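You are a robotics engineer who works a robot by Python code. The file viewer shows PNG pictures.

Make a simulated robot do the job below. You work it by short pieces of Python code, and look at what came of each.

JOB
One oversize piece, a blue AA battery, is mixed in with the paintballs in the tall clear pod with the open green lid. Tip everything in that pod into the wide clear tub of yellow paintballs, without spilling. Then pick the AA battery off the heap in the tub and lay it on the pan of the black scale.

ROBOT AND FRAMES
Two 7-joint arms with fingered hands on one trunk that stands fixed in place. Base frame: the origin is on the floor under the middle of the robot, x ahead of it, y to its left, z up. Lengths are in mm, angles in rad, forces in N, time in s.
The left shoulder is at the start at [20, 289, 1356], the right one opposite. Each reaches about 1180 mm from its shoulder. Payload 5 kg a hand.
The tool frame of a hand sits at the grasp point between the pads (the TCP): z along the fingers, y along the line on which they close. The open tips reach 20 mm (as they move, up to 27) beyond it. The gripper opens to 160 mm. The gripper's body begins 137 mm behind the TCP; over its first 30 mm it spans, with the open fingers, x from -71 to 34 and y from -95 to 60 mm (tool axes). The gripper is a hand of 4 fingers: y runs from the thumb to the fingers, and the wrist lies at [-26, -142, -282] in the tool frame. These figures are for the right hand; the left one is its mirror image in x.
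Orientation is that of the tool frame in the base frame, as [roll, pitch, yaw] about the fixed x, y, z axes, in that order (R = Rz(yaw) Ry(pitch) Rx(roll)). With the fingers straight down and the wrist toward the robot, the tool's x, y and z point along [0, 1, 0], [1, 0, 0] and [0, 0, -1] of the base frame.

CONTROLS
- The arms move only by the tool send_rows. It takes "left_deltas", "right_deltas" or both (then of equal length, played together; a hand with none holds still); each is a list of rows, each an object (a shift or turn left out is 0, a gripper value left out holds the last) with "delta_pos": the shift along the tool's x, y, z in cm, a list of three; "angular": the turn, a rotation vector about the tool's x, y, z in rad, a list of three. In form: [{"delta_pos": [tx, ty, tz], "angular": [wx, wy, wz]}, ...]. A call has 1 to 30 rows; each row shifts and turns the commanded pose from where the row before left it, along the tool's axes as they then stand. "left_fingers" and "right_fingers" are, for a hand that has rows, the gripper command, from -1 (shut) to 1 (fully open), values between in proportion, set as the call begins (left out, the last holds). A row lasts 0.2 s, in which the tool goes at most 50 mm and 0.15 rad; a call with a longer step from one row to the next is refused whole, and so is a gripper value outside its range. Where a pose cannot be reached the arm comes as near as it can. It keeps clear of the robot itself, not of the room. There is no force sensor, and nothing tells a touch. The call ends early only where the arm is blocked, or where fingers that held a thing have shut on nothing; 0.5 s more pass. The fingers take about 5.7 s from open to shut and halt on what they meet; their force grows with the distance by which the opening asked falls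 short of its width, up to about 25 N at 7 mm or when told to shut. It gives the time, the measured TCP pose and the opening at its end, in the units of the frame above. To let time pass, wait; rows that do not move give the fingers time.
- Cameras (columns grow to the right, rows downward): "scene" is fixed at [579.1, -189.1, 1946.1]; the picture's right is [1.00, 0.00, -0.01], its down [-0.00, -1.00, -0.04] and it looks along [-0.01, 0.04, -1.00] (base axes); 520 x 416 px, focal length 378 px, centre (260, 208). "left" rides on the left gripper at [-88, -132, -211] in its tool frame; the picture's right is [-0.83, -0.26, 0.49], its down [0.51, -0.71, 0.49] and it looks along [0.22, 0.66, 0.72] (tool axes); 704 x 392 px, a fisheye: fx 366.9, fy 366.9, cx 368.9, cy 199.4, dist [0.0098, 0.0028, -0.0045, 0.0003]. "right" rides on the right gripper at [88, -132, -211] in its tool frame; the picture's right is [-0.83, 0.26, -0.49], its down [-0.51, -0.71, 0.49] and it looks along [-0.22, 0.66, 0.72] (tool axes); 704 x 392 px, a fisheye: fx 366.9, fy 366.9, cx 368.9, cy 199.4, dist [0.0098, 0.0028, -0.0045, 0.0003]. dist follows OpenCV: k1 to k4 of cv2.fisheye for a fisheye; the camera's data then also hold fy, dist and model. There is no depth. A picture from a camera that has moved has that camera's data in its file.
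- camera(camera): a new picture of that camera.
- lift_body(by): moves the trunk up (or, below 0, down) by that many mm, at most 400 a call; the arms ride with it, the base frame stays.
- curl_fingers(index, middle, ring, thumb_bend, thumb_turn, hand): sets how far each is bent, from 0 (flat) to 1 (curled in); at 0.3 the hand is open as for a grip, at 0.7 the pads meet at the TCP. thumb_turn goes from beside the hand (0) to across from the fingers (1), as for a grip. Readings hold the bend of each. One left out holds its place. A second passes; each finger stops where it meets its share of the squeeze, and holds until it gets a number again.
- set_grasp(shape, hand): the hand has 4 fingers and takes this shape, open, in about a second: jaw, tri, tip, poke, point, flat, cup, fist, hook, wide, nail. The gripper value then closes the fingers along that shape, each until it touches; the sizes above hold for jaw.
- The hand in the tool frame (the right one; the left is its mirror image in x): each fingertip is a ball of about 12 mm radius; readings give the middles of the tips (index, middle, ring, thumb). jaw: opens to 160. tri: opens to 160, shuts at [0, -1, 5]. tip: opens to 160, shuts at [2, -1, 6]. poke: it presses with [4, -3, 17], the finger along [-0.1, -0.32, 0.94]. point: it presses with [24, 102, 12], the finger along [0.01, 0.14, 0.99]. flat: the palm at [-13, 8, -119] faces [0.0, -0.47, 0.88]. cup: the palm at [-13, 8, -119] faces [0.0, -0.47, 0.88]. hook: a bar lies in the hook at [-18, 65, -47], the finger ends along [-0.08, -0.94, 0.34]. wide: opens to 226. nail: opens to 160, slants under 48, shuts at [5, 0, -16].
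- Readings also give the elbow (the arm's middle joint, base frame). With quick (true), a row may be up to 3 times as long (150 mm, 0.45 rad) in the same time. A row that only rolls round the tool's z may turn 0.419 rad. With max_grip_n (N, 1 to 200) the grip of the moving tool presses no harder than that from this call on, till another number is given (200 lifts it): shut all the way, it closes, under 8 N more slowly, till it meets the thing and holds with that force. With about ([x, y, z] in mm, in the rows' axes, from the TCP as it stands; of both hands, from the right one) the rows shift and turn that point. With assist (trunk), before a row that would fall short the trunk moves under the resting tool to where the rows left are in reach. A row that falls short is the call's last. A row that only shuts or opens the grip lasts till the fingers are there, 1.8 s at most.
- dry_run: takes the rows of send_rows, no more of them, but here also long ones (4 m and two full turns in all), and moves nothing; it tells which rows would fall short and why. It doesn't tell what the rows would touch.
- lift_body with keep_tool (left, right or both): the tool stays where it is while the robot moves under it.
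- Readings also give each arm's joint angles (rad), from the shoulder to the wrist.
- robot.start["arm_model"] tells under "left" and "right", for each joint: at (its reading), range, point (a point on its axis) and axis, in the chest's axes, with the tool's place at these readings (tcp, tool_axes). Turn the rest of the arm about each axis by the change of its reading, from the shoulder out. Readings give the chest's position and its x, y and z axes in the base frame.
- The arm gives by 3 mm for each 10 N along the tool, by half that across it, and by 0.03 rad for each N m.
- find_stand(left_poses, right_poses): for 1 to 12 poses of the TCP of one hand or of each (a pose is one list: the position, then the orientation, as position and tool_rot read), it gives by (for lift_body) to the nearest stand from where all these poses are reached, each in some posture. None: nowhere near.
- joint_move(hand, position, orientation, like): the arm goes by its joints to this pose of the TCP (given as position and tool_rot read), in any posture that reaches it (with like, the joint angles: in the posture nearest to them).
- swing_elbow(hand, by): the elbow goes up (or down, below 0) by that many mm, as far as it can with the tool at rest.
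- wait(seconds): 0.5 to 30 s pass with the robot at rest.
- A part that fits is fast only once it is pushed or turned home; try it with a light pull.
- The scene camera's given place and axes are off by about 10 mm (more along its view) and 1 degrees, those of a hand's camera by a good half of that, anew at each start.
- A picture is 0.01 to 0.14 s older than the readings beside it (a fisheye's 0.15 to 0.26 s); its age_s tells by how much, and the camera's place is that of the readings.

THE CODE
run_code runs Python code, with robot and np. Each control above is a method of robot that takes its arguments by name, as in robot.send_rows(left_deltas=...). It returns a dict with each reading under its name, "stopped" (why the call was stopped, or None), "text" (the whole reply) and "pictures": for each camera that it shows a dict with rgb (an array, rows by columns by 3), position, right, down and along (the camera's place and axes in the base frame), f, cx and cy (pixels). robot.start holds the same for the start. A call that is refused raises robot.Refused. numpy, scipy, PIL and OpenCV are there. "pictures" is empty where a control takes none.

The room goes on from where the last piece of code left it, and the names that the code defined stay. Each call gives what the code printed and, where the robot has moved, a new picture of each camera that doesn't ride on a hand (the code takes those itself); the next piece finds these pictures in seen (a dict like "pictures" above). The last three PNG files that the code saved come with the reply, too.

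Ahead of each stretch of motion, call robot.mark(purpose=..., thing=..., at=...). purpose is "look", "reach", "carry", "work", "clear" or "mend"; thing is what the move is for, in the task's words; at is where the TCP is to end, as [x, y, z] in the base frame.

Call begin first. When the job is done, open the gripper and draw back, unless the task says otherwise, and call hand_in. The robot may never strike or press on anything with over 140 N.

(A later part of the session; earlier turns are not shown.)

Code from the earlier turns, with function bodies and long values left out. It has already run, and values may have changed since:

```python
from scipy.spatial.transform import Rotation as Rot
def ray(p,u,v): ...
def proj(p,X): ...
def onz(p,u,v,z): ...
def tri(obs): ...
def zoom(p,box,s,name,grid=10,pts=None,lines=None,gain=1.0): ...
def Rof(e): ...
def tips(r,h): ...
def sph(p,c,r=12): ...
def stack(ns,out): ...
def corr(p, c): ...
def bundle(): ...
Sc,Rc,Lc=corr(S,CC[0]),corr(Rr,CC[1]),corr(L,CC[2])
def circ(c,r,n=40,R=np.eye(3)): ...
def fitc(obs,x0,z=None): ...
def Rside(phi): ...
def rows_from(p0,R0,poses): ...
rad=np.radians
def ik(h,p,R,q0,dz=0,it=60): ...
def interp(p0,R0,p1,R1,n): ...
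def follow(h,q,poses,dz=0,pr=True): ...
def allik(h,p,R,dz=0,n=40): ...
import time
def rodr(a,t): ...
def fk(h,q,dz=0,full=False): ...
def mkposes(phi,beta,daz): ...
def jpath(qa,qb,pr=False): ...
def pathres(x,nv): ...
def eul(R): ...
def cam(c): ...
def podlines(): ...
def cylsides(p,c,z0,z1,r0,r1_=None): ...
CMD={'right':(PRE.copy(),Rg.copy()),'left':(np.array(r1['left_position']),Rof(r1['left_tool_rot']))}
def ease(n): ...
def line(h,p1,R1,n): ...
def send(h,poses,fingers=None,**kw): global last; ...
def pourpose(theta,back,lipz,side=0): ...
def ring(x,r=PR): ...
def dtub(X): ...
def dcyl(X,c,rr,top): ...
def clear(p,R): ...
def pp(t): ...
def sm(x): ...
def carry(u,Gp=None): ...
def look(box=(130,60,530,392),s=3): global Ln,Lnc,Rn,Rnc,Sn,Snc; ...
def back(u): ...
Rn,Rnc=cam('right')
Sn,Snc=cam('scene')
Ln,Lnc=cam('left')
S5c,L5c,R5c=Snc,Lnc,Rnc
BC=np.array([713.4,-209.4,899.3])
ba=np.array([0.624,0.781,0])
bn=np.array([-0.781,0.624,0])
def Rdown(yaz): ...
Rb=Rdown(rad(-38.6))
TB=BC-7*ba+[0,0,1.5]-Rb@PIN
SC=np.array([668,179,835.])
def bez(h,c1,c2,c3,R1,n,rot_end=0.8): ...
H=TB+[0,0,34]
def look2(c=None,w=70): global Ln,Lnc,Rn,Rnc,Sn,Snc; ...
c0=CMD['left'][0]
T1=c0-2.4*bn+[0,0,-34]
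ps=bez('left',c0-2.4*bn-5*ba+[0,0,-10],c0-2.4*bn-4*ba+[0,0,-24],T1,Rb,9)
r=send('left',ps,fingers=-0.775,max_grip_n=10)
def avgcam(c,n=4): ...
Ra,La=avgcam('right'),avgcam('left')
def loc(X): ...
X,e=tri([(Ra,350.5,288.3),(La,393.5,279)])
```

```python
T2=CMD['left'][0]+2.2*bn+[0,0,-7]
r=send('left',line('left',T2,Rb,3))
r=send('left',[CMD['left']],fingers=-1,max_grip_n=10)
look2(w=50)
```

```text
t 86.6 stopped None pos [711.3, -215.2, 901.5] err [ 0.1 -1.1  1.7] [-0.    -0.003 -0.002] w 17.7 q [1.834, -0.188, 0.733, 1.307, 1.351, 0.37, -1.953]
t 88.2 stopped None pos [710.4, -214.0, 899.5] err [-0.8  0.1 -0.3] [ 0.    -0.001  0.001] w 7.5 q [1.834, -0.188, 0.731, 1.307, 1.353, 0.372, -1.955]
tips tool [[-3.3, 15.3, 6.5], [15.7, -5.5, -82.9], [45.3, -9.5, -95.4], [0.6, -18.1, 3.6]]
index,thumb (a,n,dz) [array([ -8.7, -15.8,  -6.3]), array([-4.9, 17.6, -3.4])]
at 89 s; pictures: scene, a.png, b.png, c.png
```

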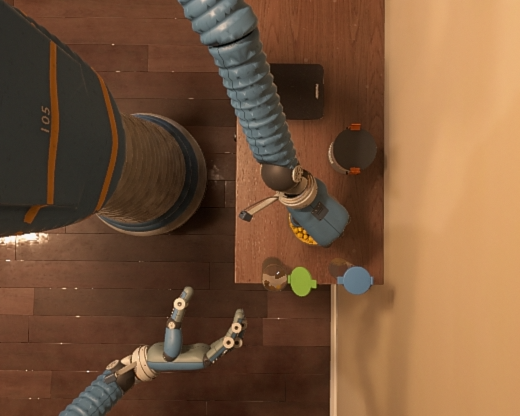

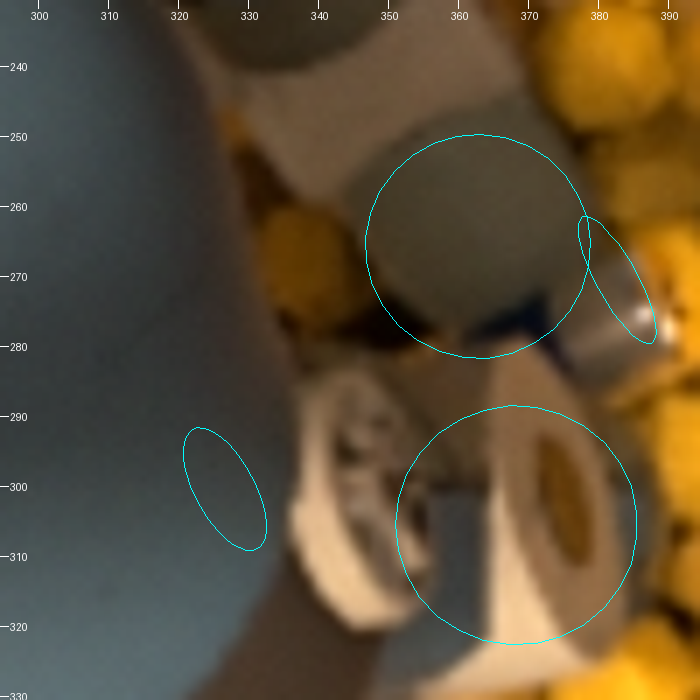

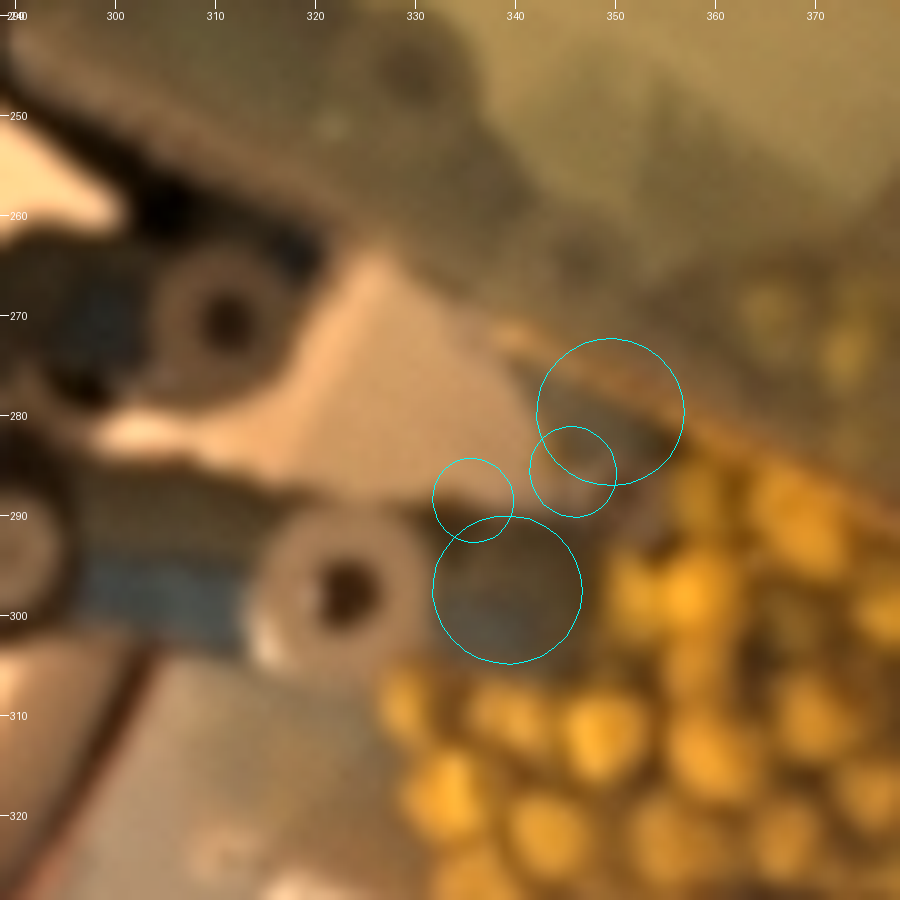

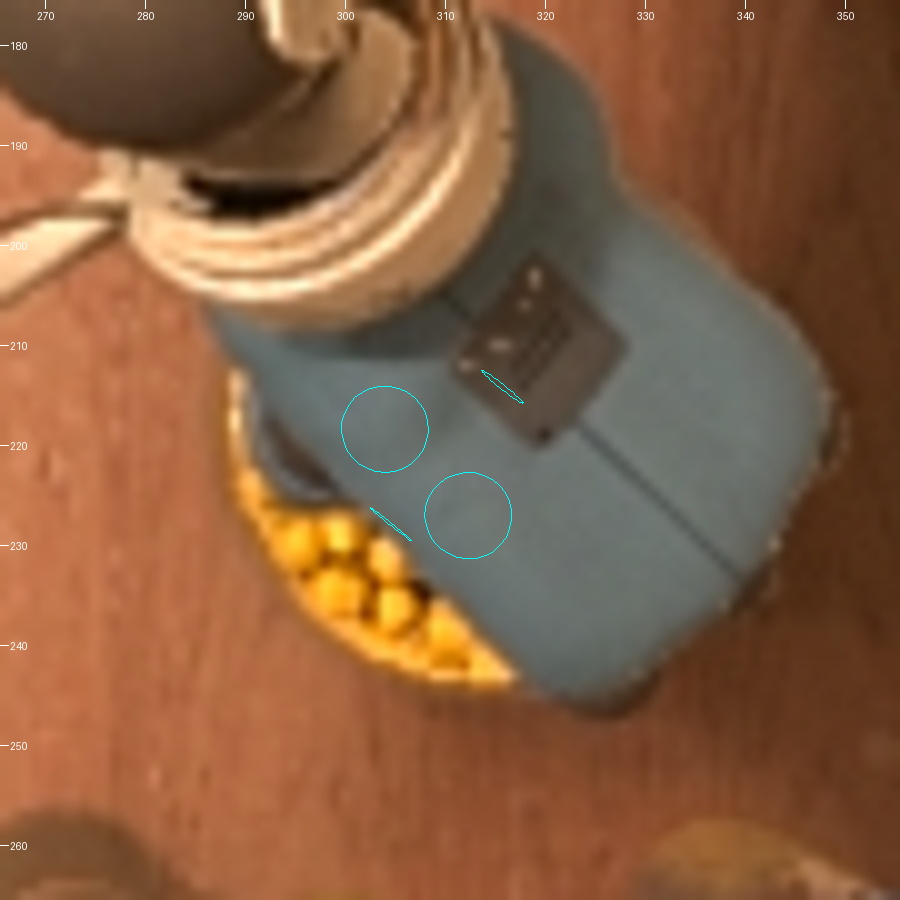

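```python
robot.mark(purpose='carry',thing='blue AA battery',at=SC.tolist())
r=send('left',line('left',CMD['left'][0]+[0,0,55],Rb,7))
BC0=BC.copy()
cB=tips(r,'left')[[0,3]].mean(0)+7*ba+[0,0,-4]
look2(c=cB,w=60)
zoom(Rnc,(270,230,380,330),10,'c.png',gain=1.5)
```

```text
t 92.0 stopped None pos [709.6, -212.6, 955.8] err [-1.6  1.5  1. ] [-0.001 -0.003  0.001] w 7.0 q [1.923, -0.154, 0.777, 1.365, 1.463, 0.401, -2.046]
tips tool [[-3.3, 15.3, 6.5], [15.4, -3.9, -91.9], [44.9, -7.2, -103.8], [0.6, -18.1, 3.6]]
index,thumb (a,n,dz) [array([ -8.9, -16.7,   2.6]), array([-5.1, 16.7,  5.4])]
at 92 s; pictures: scene, a.png, b.png, c.png
```

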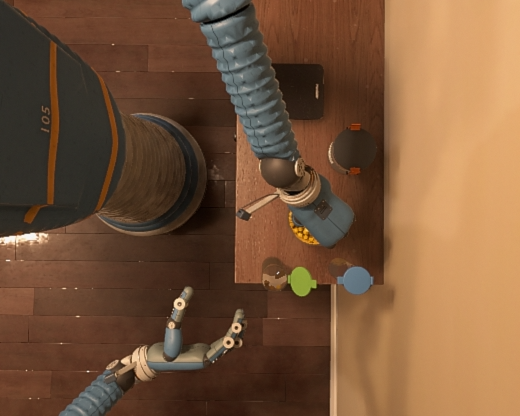

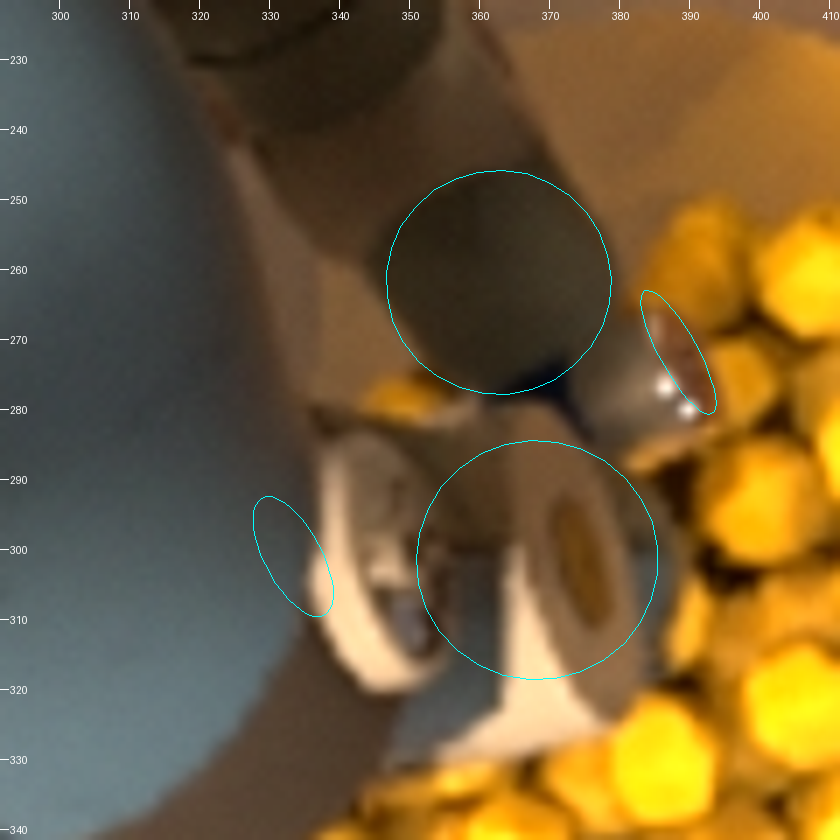

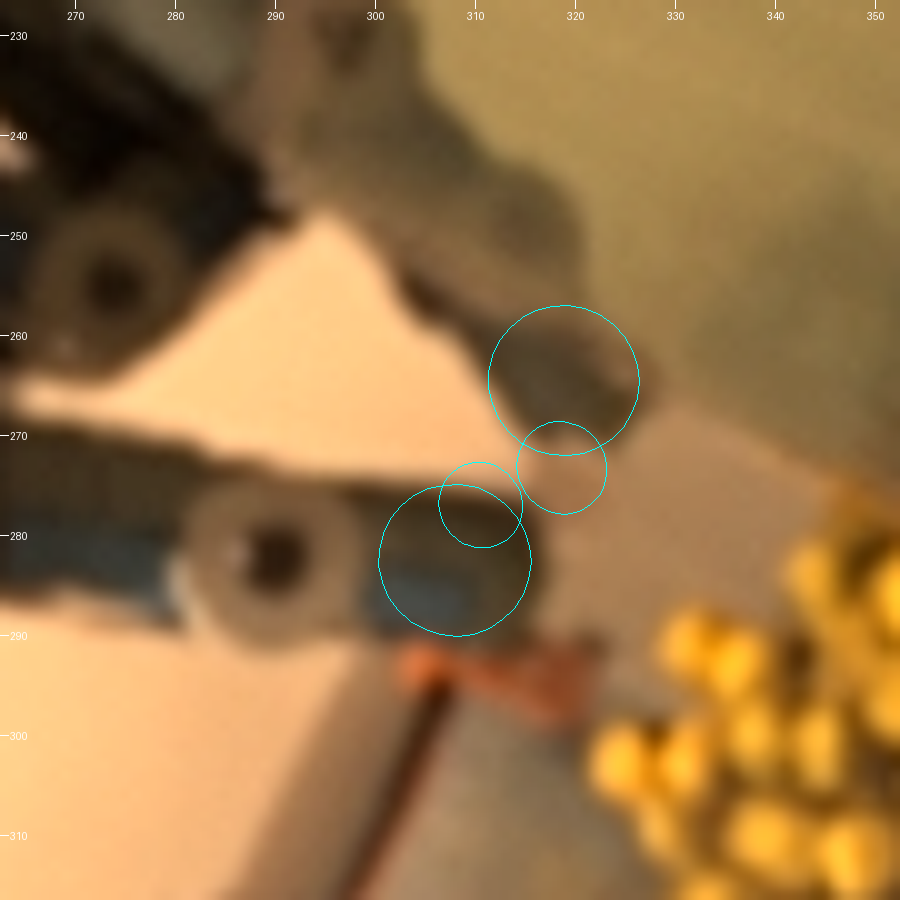

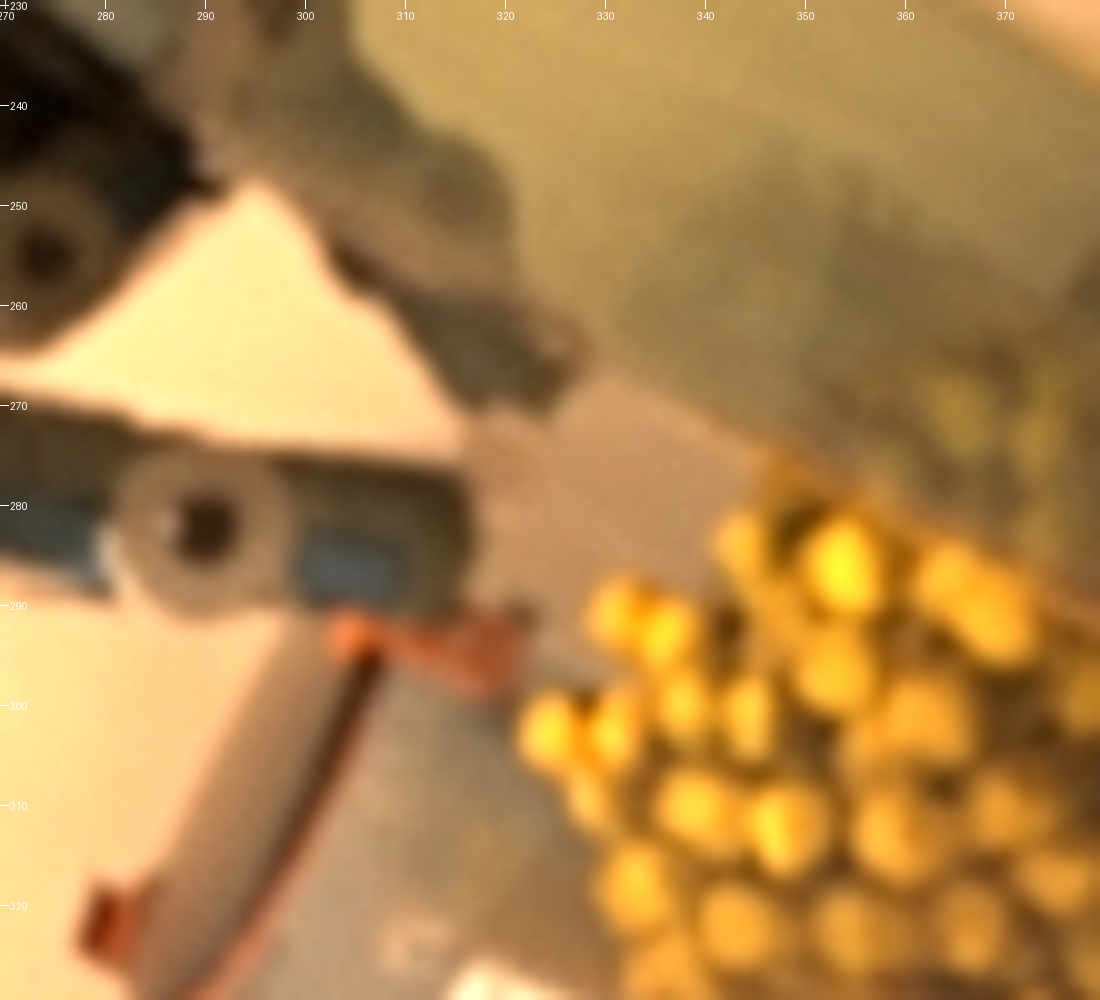

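```python
c0=CMD['left'][0];H2=np.array([665,175,866.])
Rs=Rdown(rad(-25))
ps=bez('left',c0+[-10,110,20],H2+[5,-60,85],H2,Rs,16)
r=send('left',ps)
Rn,Rnc=cam('right');Sn,Snc=cam('scene');Ln,Lnc=cam('left')
def rect(z,x0=543,x1=763,y0=95,y1=263):
    c=np.array([[x0,y0,z],[x1,y0,z],[x1,y1,z],[x0,y1,z],[x0,y0,z]],float)
    return np.vstack([np.linspace(a,b,10) for a,b in zip(c[:-1],c[1:])])
zoom(Lnc,(0,0,704,392),2,'a.png',grid=50,gain=1.4,lines=[rect(821)])
zoom(Rnc,(220,310,340,392),9,'b.png',gain=1.5,lines=[rect(821)]+[sph(Rnc,c) for c in tips(r,'left')[[0,3]]])
zoom(Lnc,(280,130,520,392),4,'c.png',grid=20,gain=1.8)
```

```text
t 95.7 stopped None pos [662.5, 176.1, 866.8] err [-2.5  1.1  0.8] [-0.002 -0.004 -0.001] w 7.0 q [1.862, 0.599, 0.661, 1.899, 0.574, 0.504, -1.56]
at 96 s; pictures: scene, a.png, b.png, c.png
```

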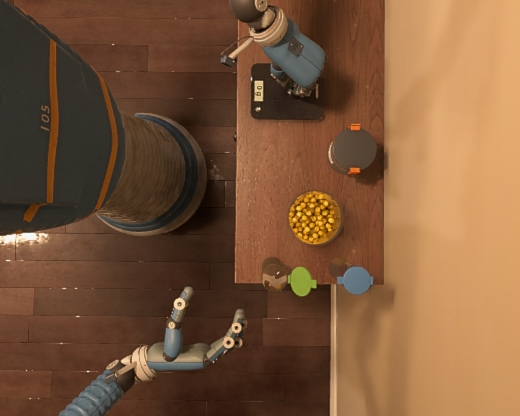

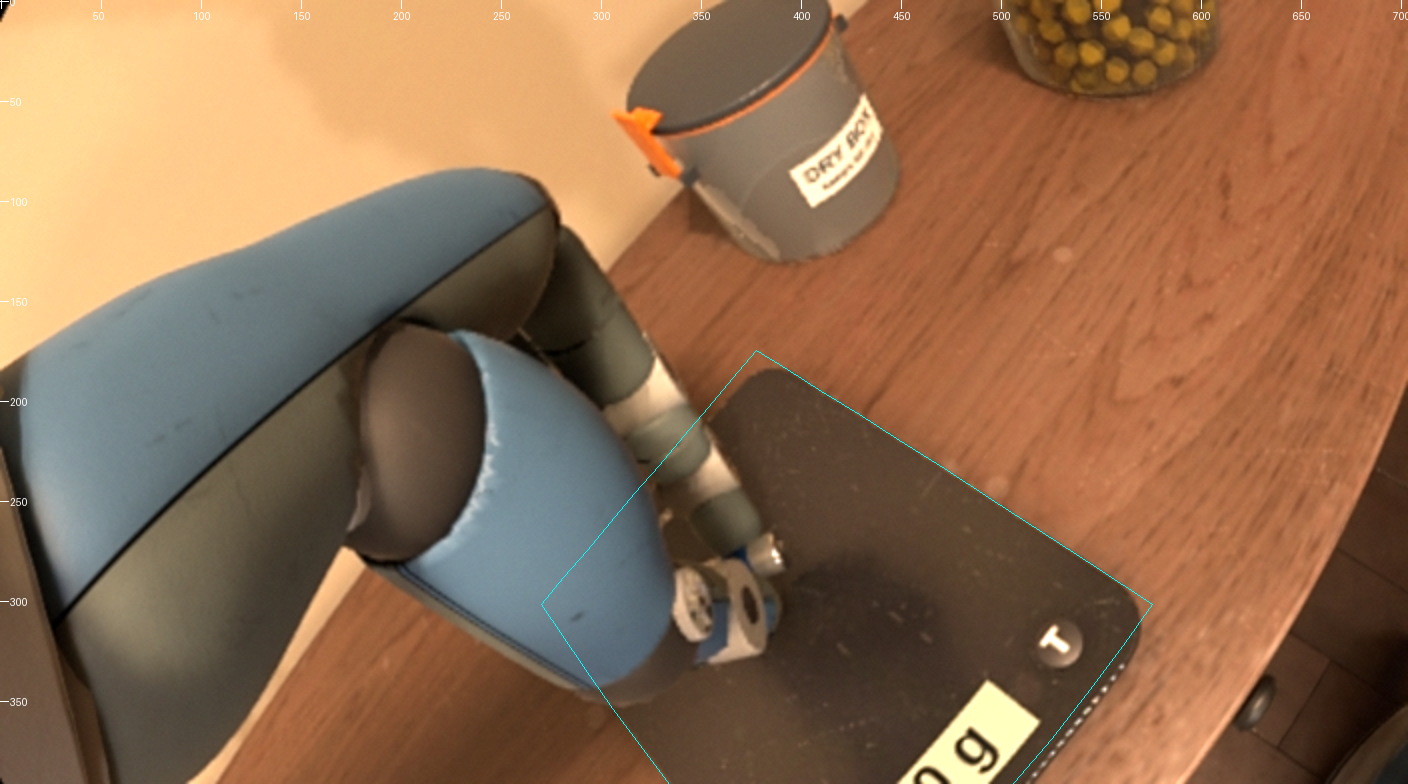

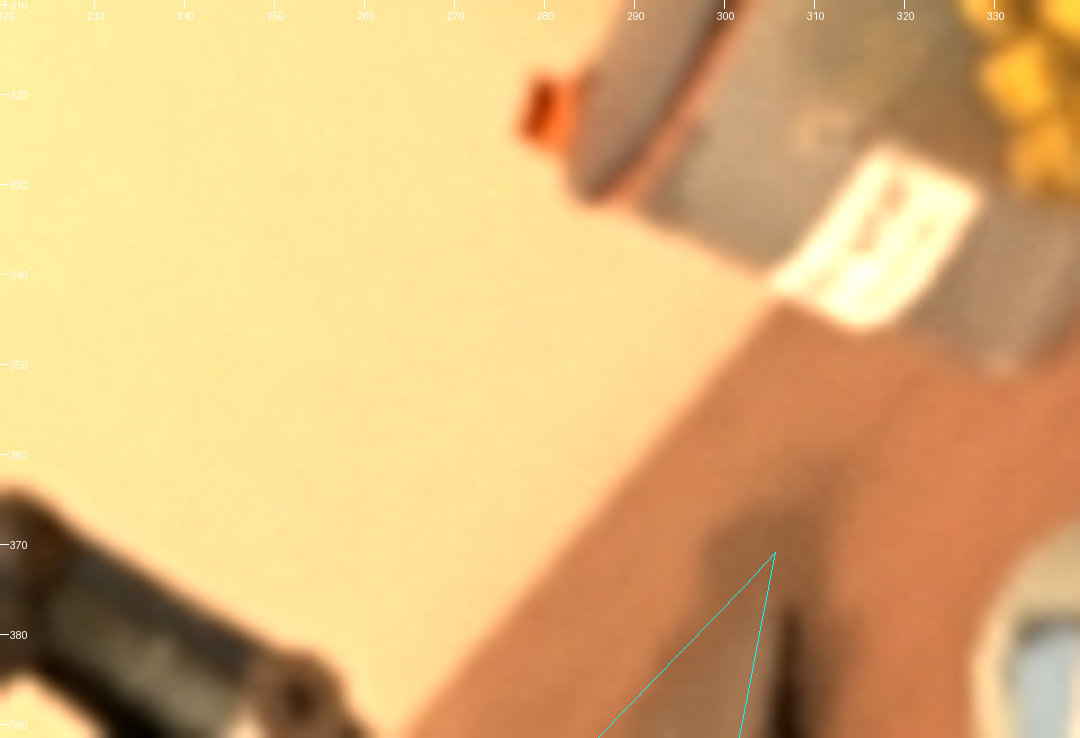

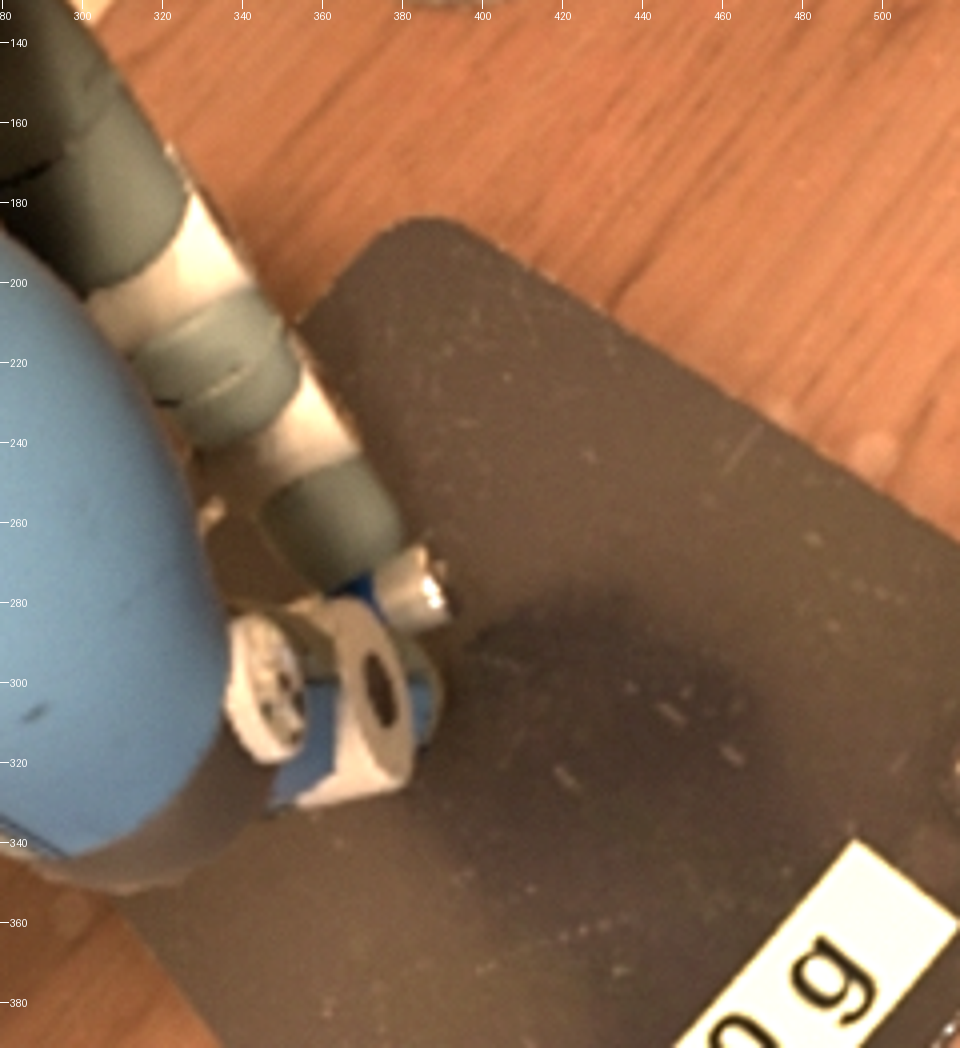

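```python
L6,L6c,R6c=Ln,Lnc,Rnc
print(tri([(Sc,257.5,108.5),(L6c,529,321)]),tri([(Sc,262.7,100.7),(L6c,493,339)]),tri([(Sc,253.3,100.7),(L6c,519.5,360)]))
print('spot2',tri([(Sc,292,161),(L6c,531,127),(Rc,73.5,201.5),(Lc,591,370)]))
for z in [812,816,820,824]:
    print(z,'right edge y: scene',onz(Sc,300,119,z)[1].round(1),'L',onz(L6c,450,221,z)[1].round(1),onz(L6c,519,265,z)[1].round(1),'R0',onz(Rc,30,163.5,z)[1].round(1),'R5',onz(R5c,302,388,z)[1].round(1),'| far edge x: scene',onz(Sc,324,105,z)[0].round(1),'L',onz(L6c,362,201,z)[0].round(1),'R0',onz(Rc,38,116,z)[0].round(1),'R5',onz(R5c,294.5,388,z)[0].round(1))
```

```text
(array([562.596, 124.444, 822.377]), [1.0, 1.0]) (array([577.465, 149.622, 815.078]), [1.7, 1.7]) (array([550.352, 148.687, 820.888]), [0.3, 0.3])
spot2 (array([668.371, -28.958, 802.278]), [0.9, 1.2, 0.6, 0.4])
812 right edge y: scene 97.0 L 93.6 93.3 R0 100.1 R5 118.4 | far edge x: scene 763.8 L 765.0 R0 762.4 R5 759.8
816 right edge y: scene 96.0 L 94.5 94.1 R0 97.1 R5 107.2 | far edge x: scene 763.2 L 761.1 R0 760.5 R5 751.4
820 right edge y: scene 94.9 L 95.4 95.0 R0 94.1 R5 96.0 | far edge x: scene 762.5 L 757.1 R0 758.6 R5 743.1
824 right edge y: scene 93.9 L 96.2 95.8 R0 91.1 R5 84.8 | far edge x: scene 761.9 L 753.2 R0 756.8 R5 734.7
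at 96 s; pictures: none, as the robot has not moved
```

```python
r=send('left',line('left',np.array([665,175,837.]),Rs,7))
Sn,Snc=cam('scene');Ln,Lnc=cam('left')
zoom(Lnc,(280,130,620,392),4,'a.png',grid=20,gain=1.6)
```

```text
t 97.5 stopped None pos [663.1, 177.1, 840.8] err [-1.9  2.1  3.8] [-0.002 -0.004 -0.001] w 6.9 q [1.798, 0.599, 0.679, 1.866, 0.511, 0.51, -1.532]
at 98 s; pictures: scene, a.png
```

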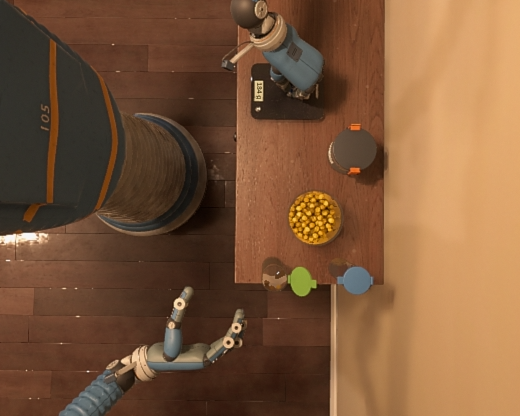

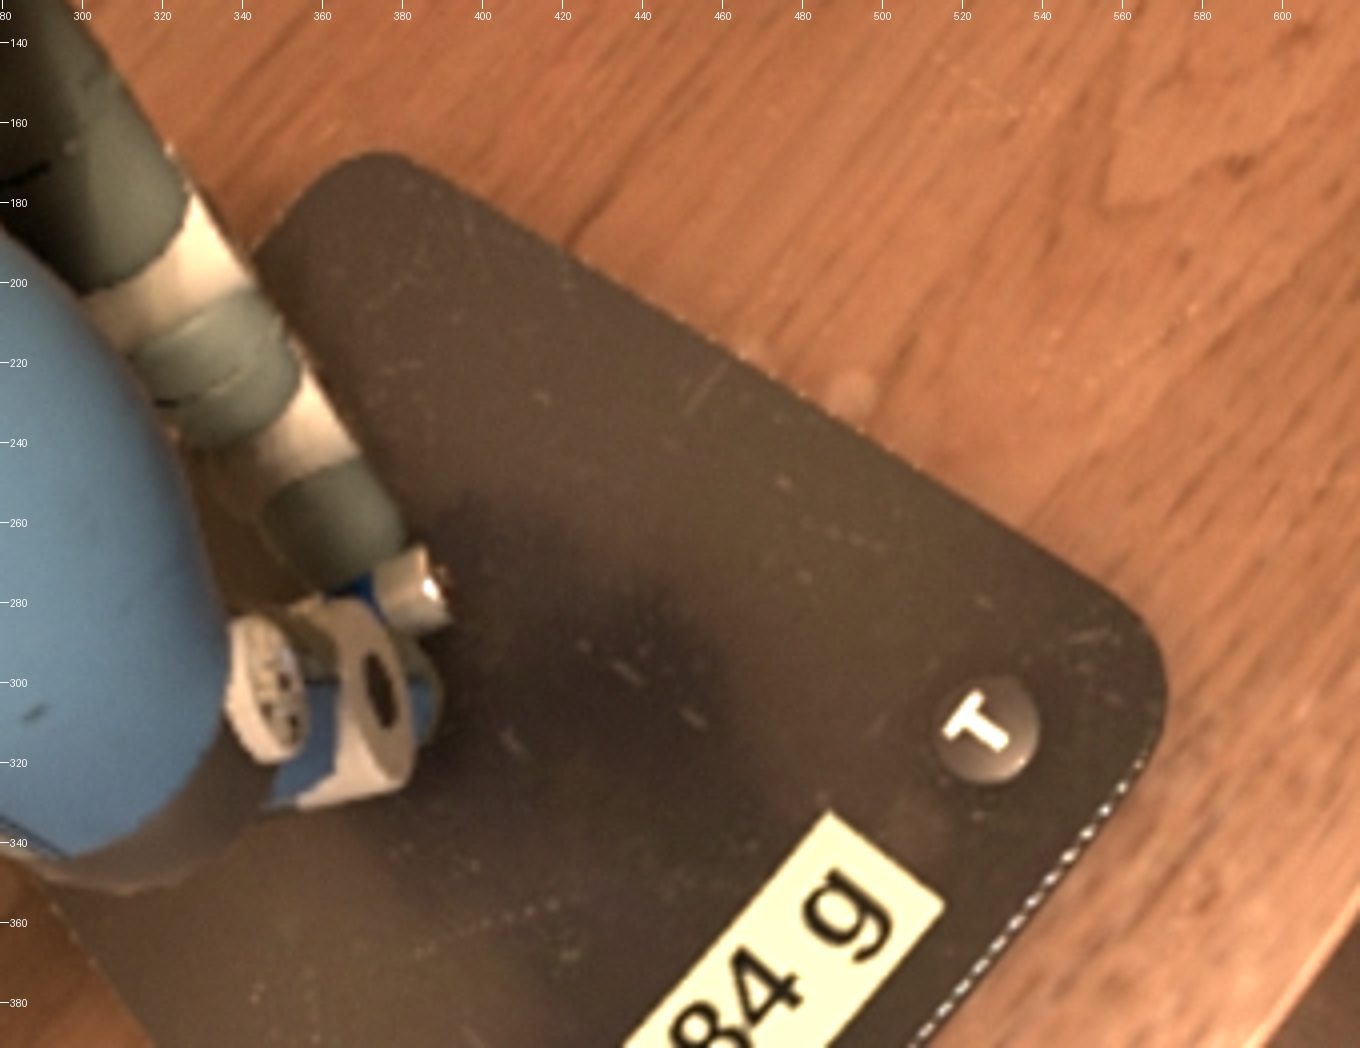

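```python
END=np.array([640,270,1040.])
robot.mark(purpose='clear',thing='blue AA battery',at=END.tolist())
r=send('left',[CMD['left']]*2+[(CMD['left'][0]+[0,0,1.0],Rs),(CMD['left'][0]+[0,0,2.0],Rs),(CMD['left'][0]+[0,0,3.0],Rs)],fingers=-0.66)
L7,L7c=cam('left');time.sleep(1.0);Sn,Snc=cam('scene');Ln,Lnc=cam('left')
zoom(L7c,(300,200,560,392),4,'a.png',grid=20,gain=1.6)
zoom(Lnc,(300,200,560,392),4,'b.png',grid=20,gain=1.6)
```

```text
t 100.7 stopped None pos [662.9, 175.1, 840.7] err [-2.1  0.1  0.7] [-0.002 -0.003 -0.001] w 28.0 q [1.801, 0.595, 0.675, 1.868, 0.517, 0.508, -1.532]
at 101 s; pictures: scene, a.png, b.png
```

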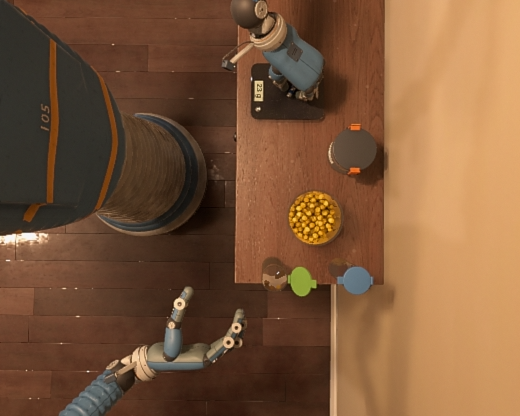

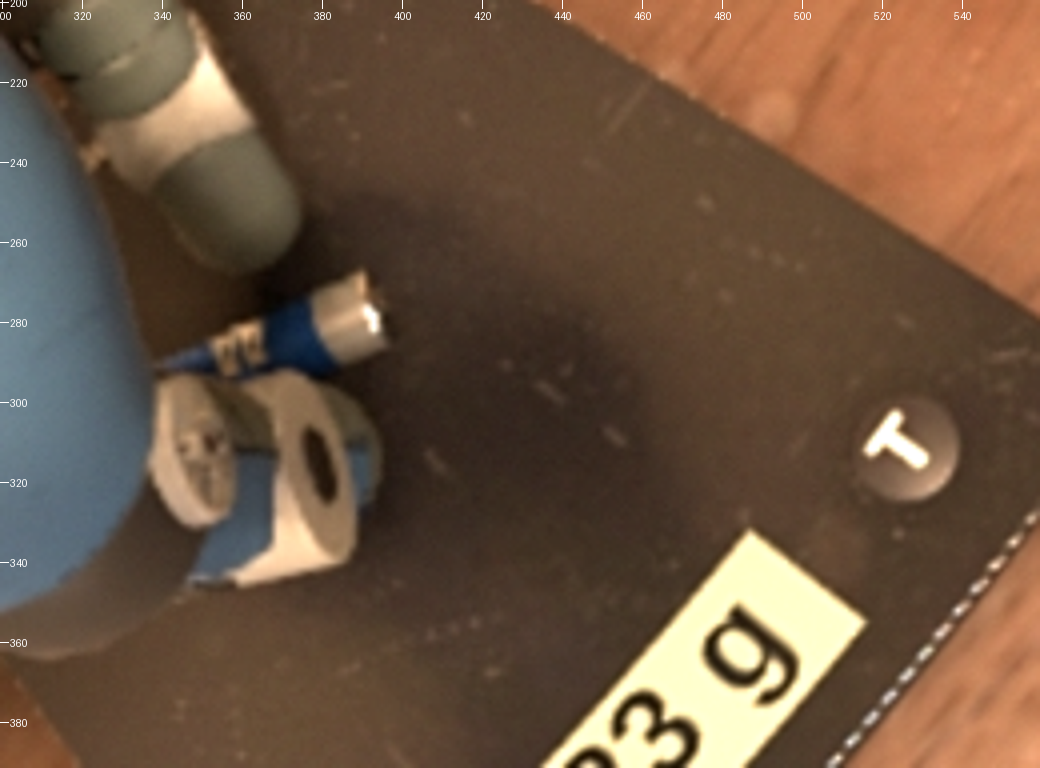

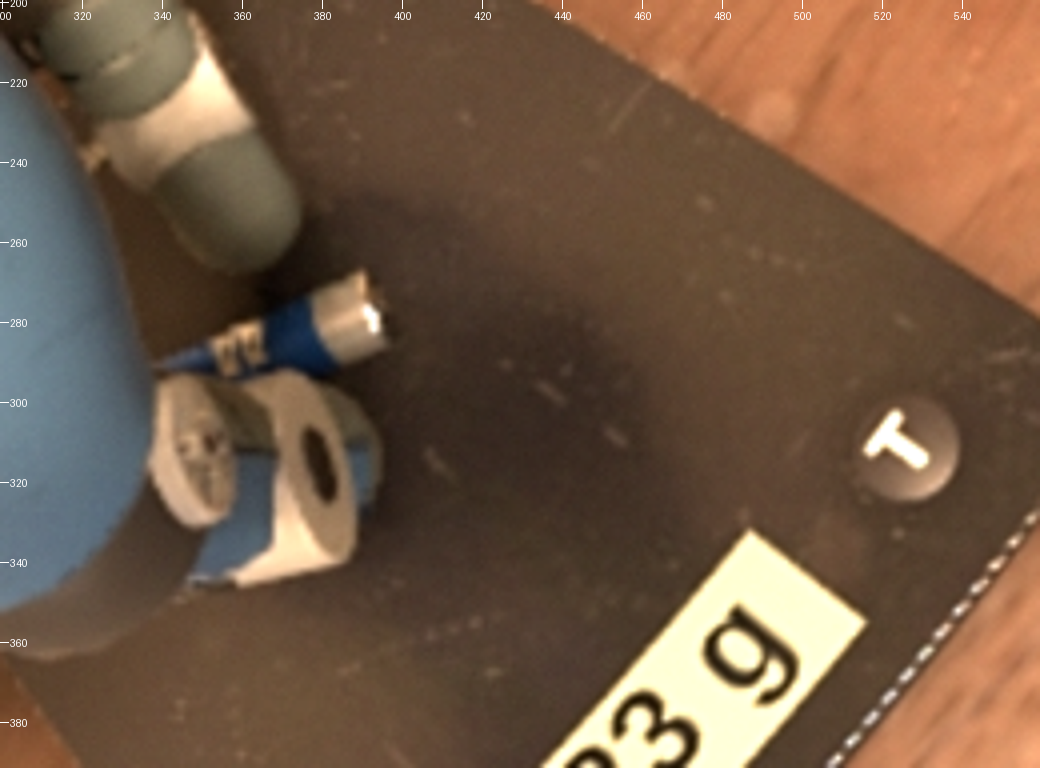

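```python
c0=CMD['left'][0]
r=send('left',bez('left',c0+[0,0,90],c0+[-5,25,160],END,Rs,12),fingers=1)
Sn,Snc=cam('scene');Ln,Lnc=cam('left');Rn,Rnc=cam('right')
zoom(Snc,(215,40,400,310),5,'a.png',grid=20,gain=1.3)
zoom(Lnc,(0,0,704,392),2,'b.png',grid=0,gain=1.3)
zoom(Snc,(0,0,520,416),2,'c.png',grid=0,gain=1.6)
```

```text
t 103.4 stopped None pos [637.5, 270.7, 1041.8] err [-2.5  0.7  1.8] [-0.006 -0.005 -0.004] w 152.9 q [2.445, 0.616, 0.271, 2.073, 0.963, 0.225, -1.801]
at 104 s; pictures: scene, a.png, b.png, c.png
```

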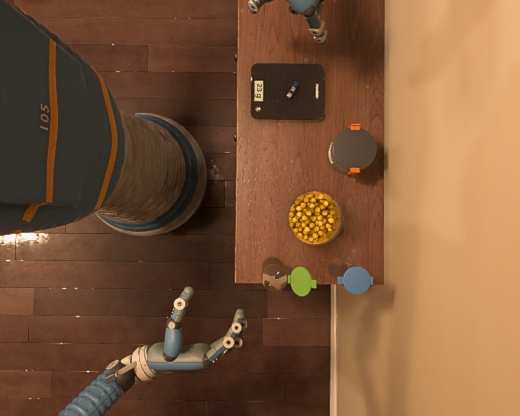

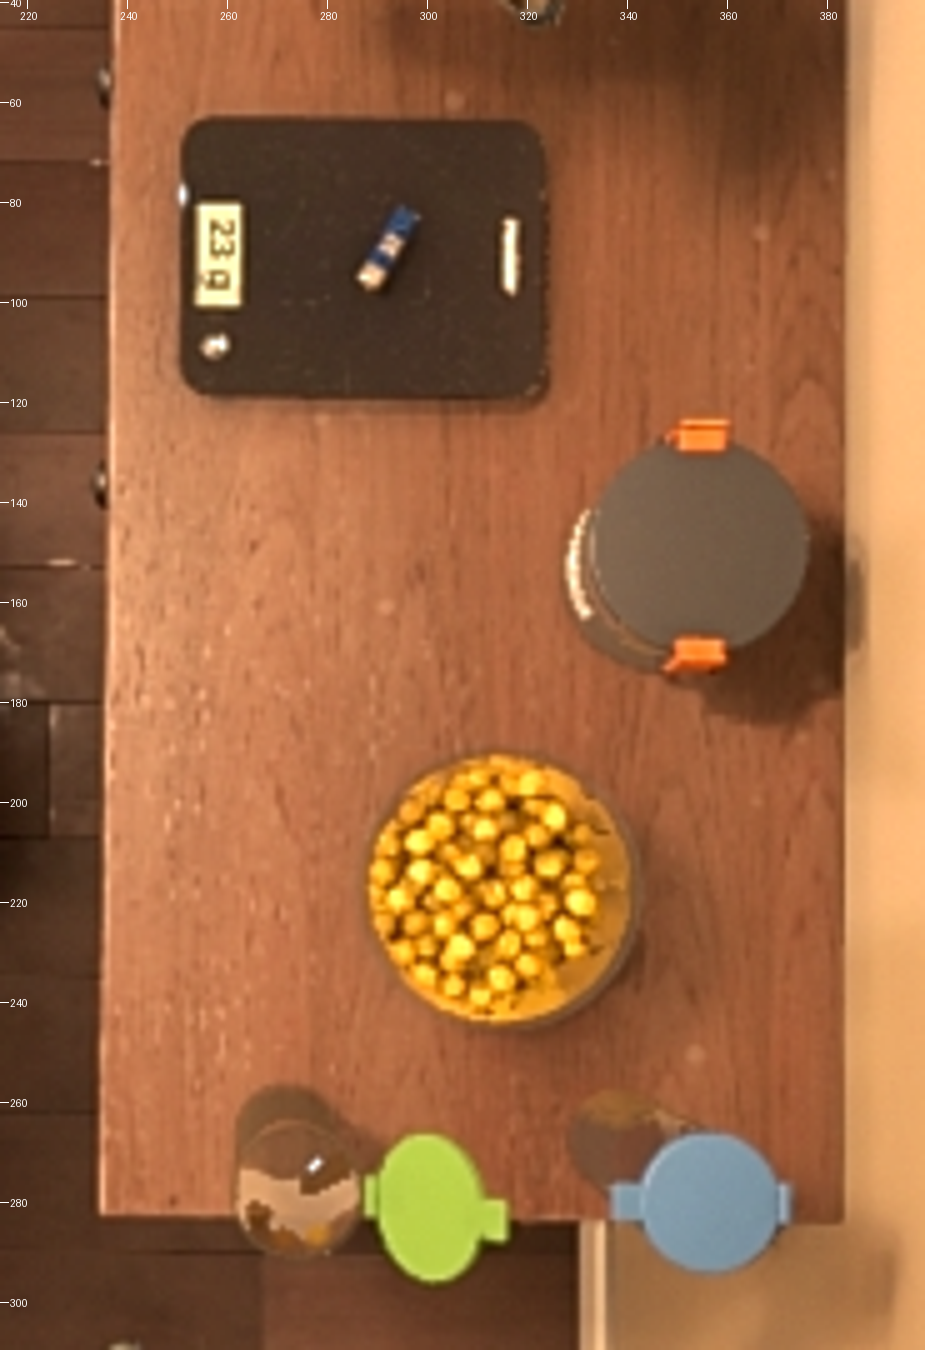

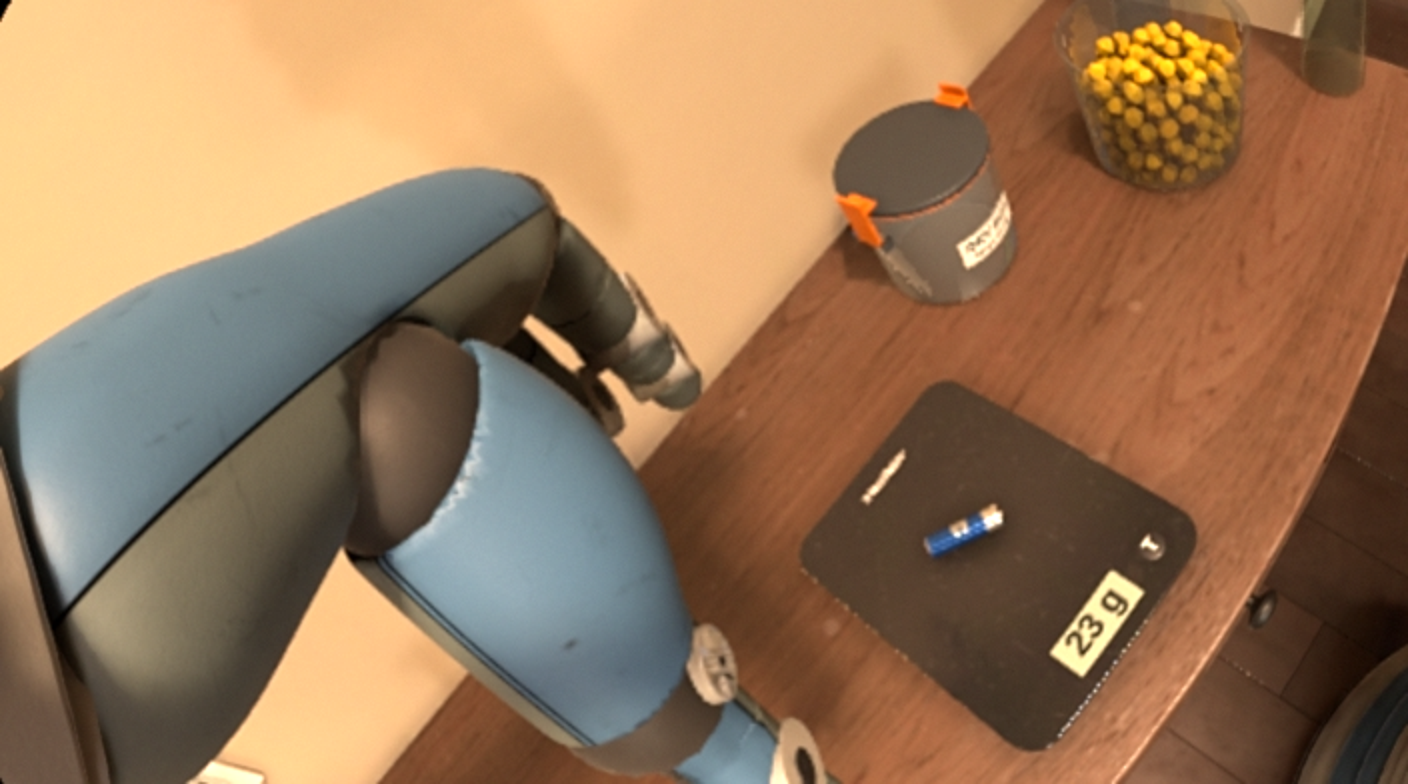

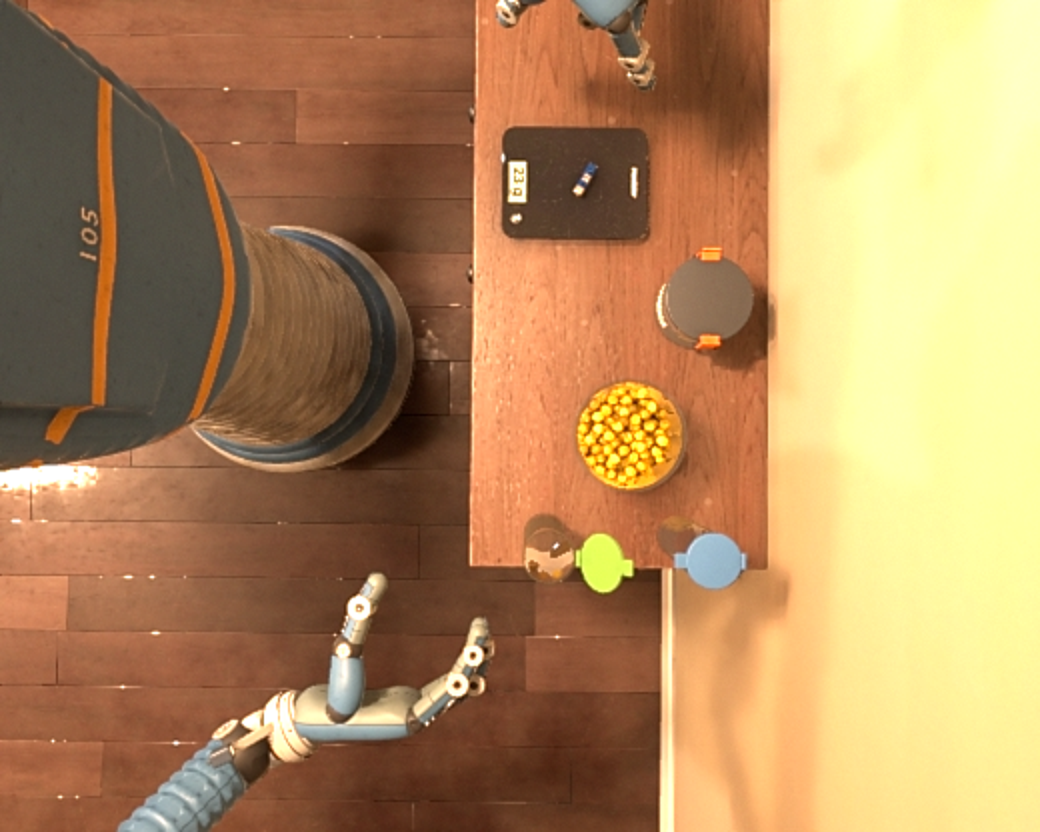

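Request:
hand_in()

```text
Handed in.
```

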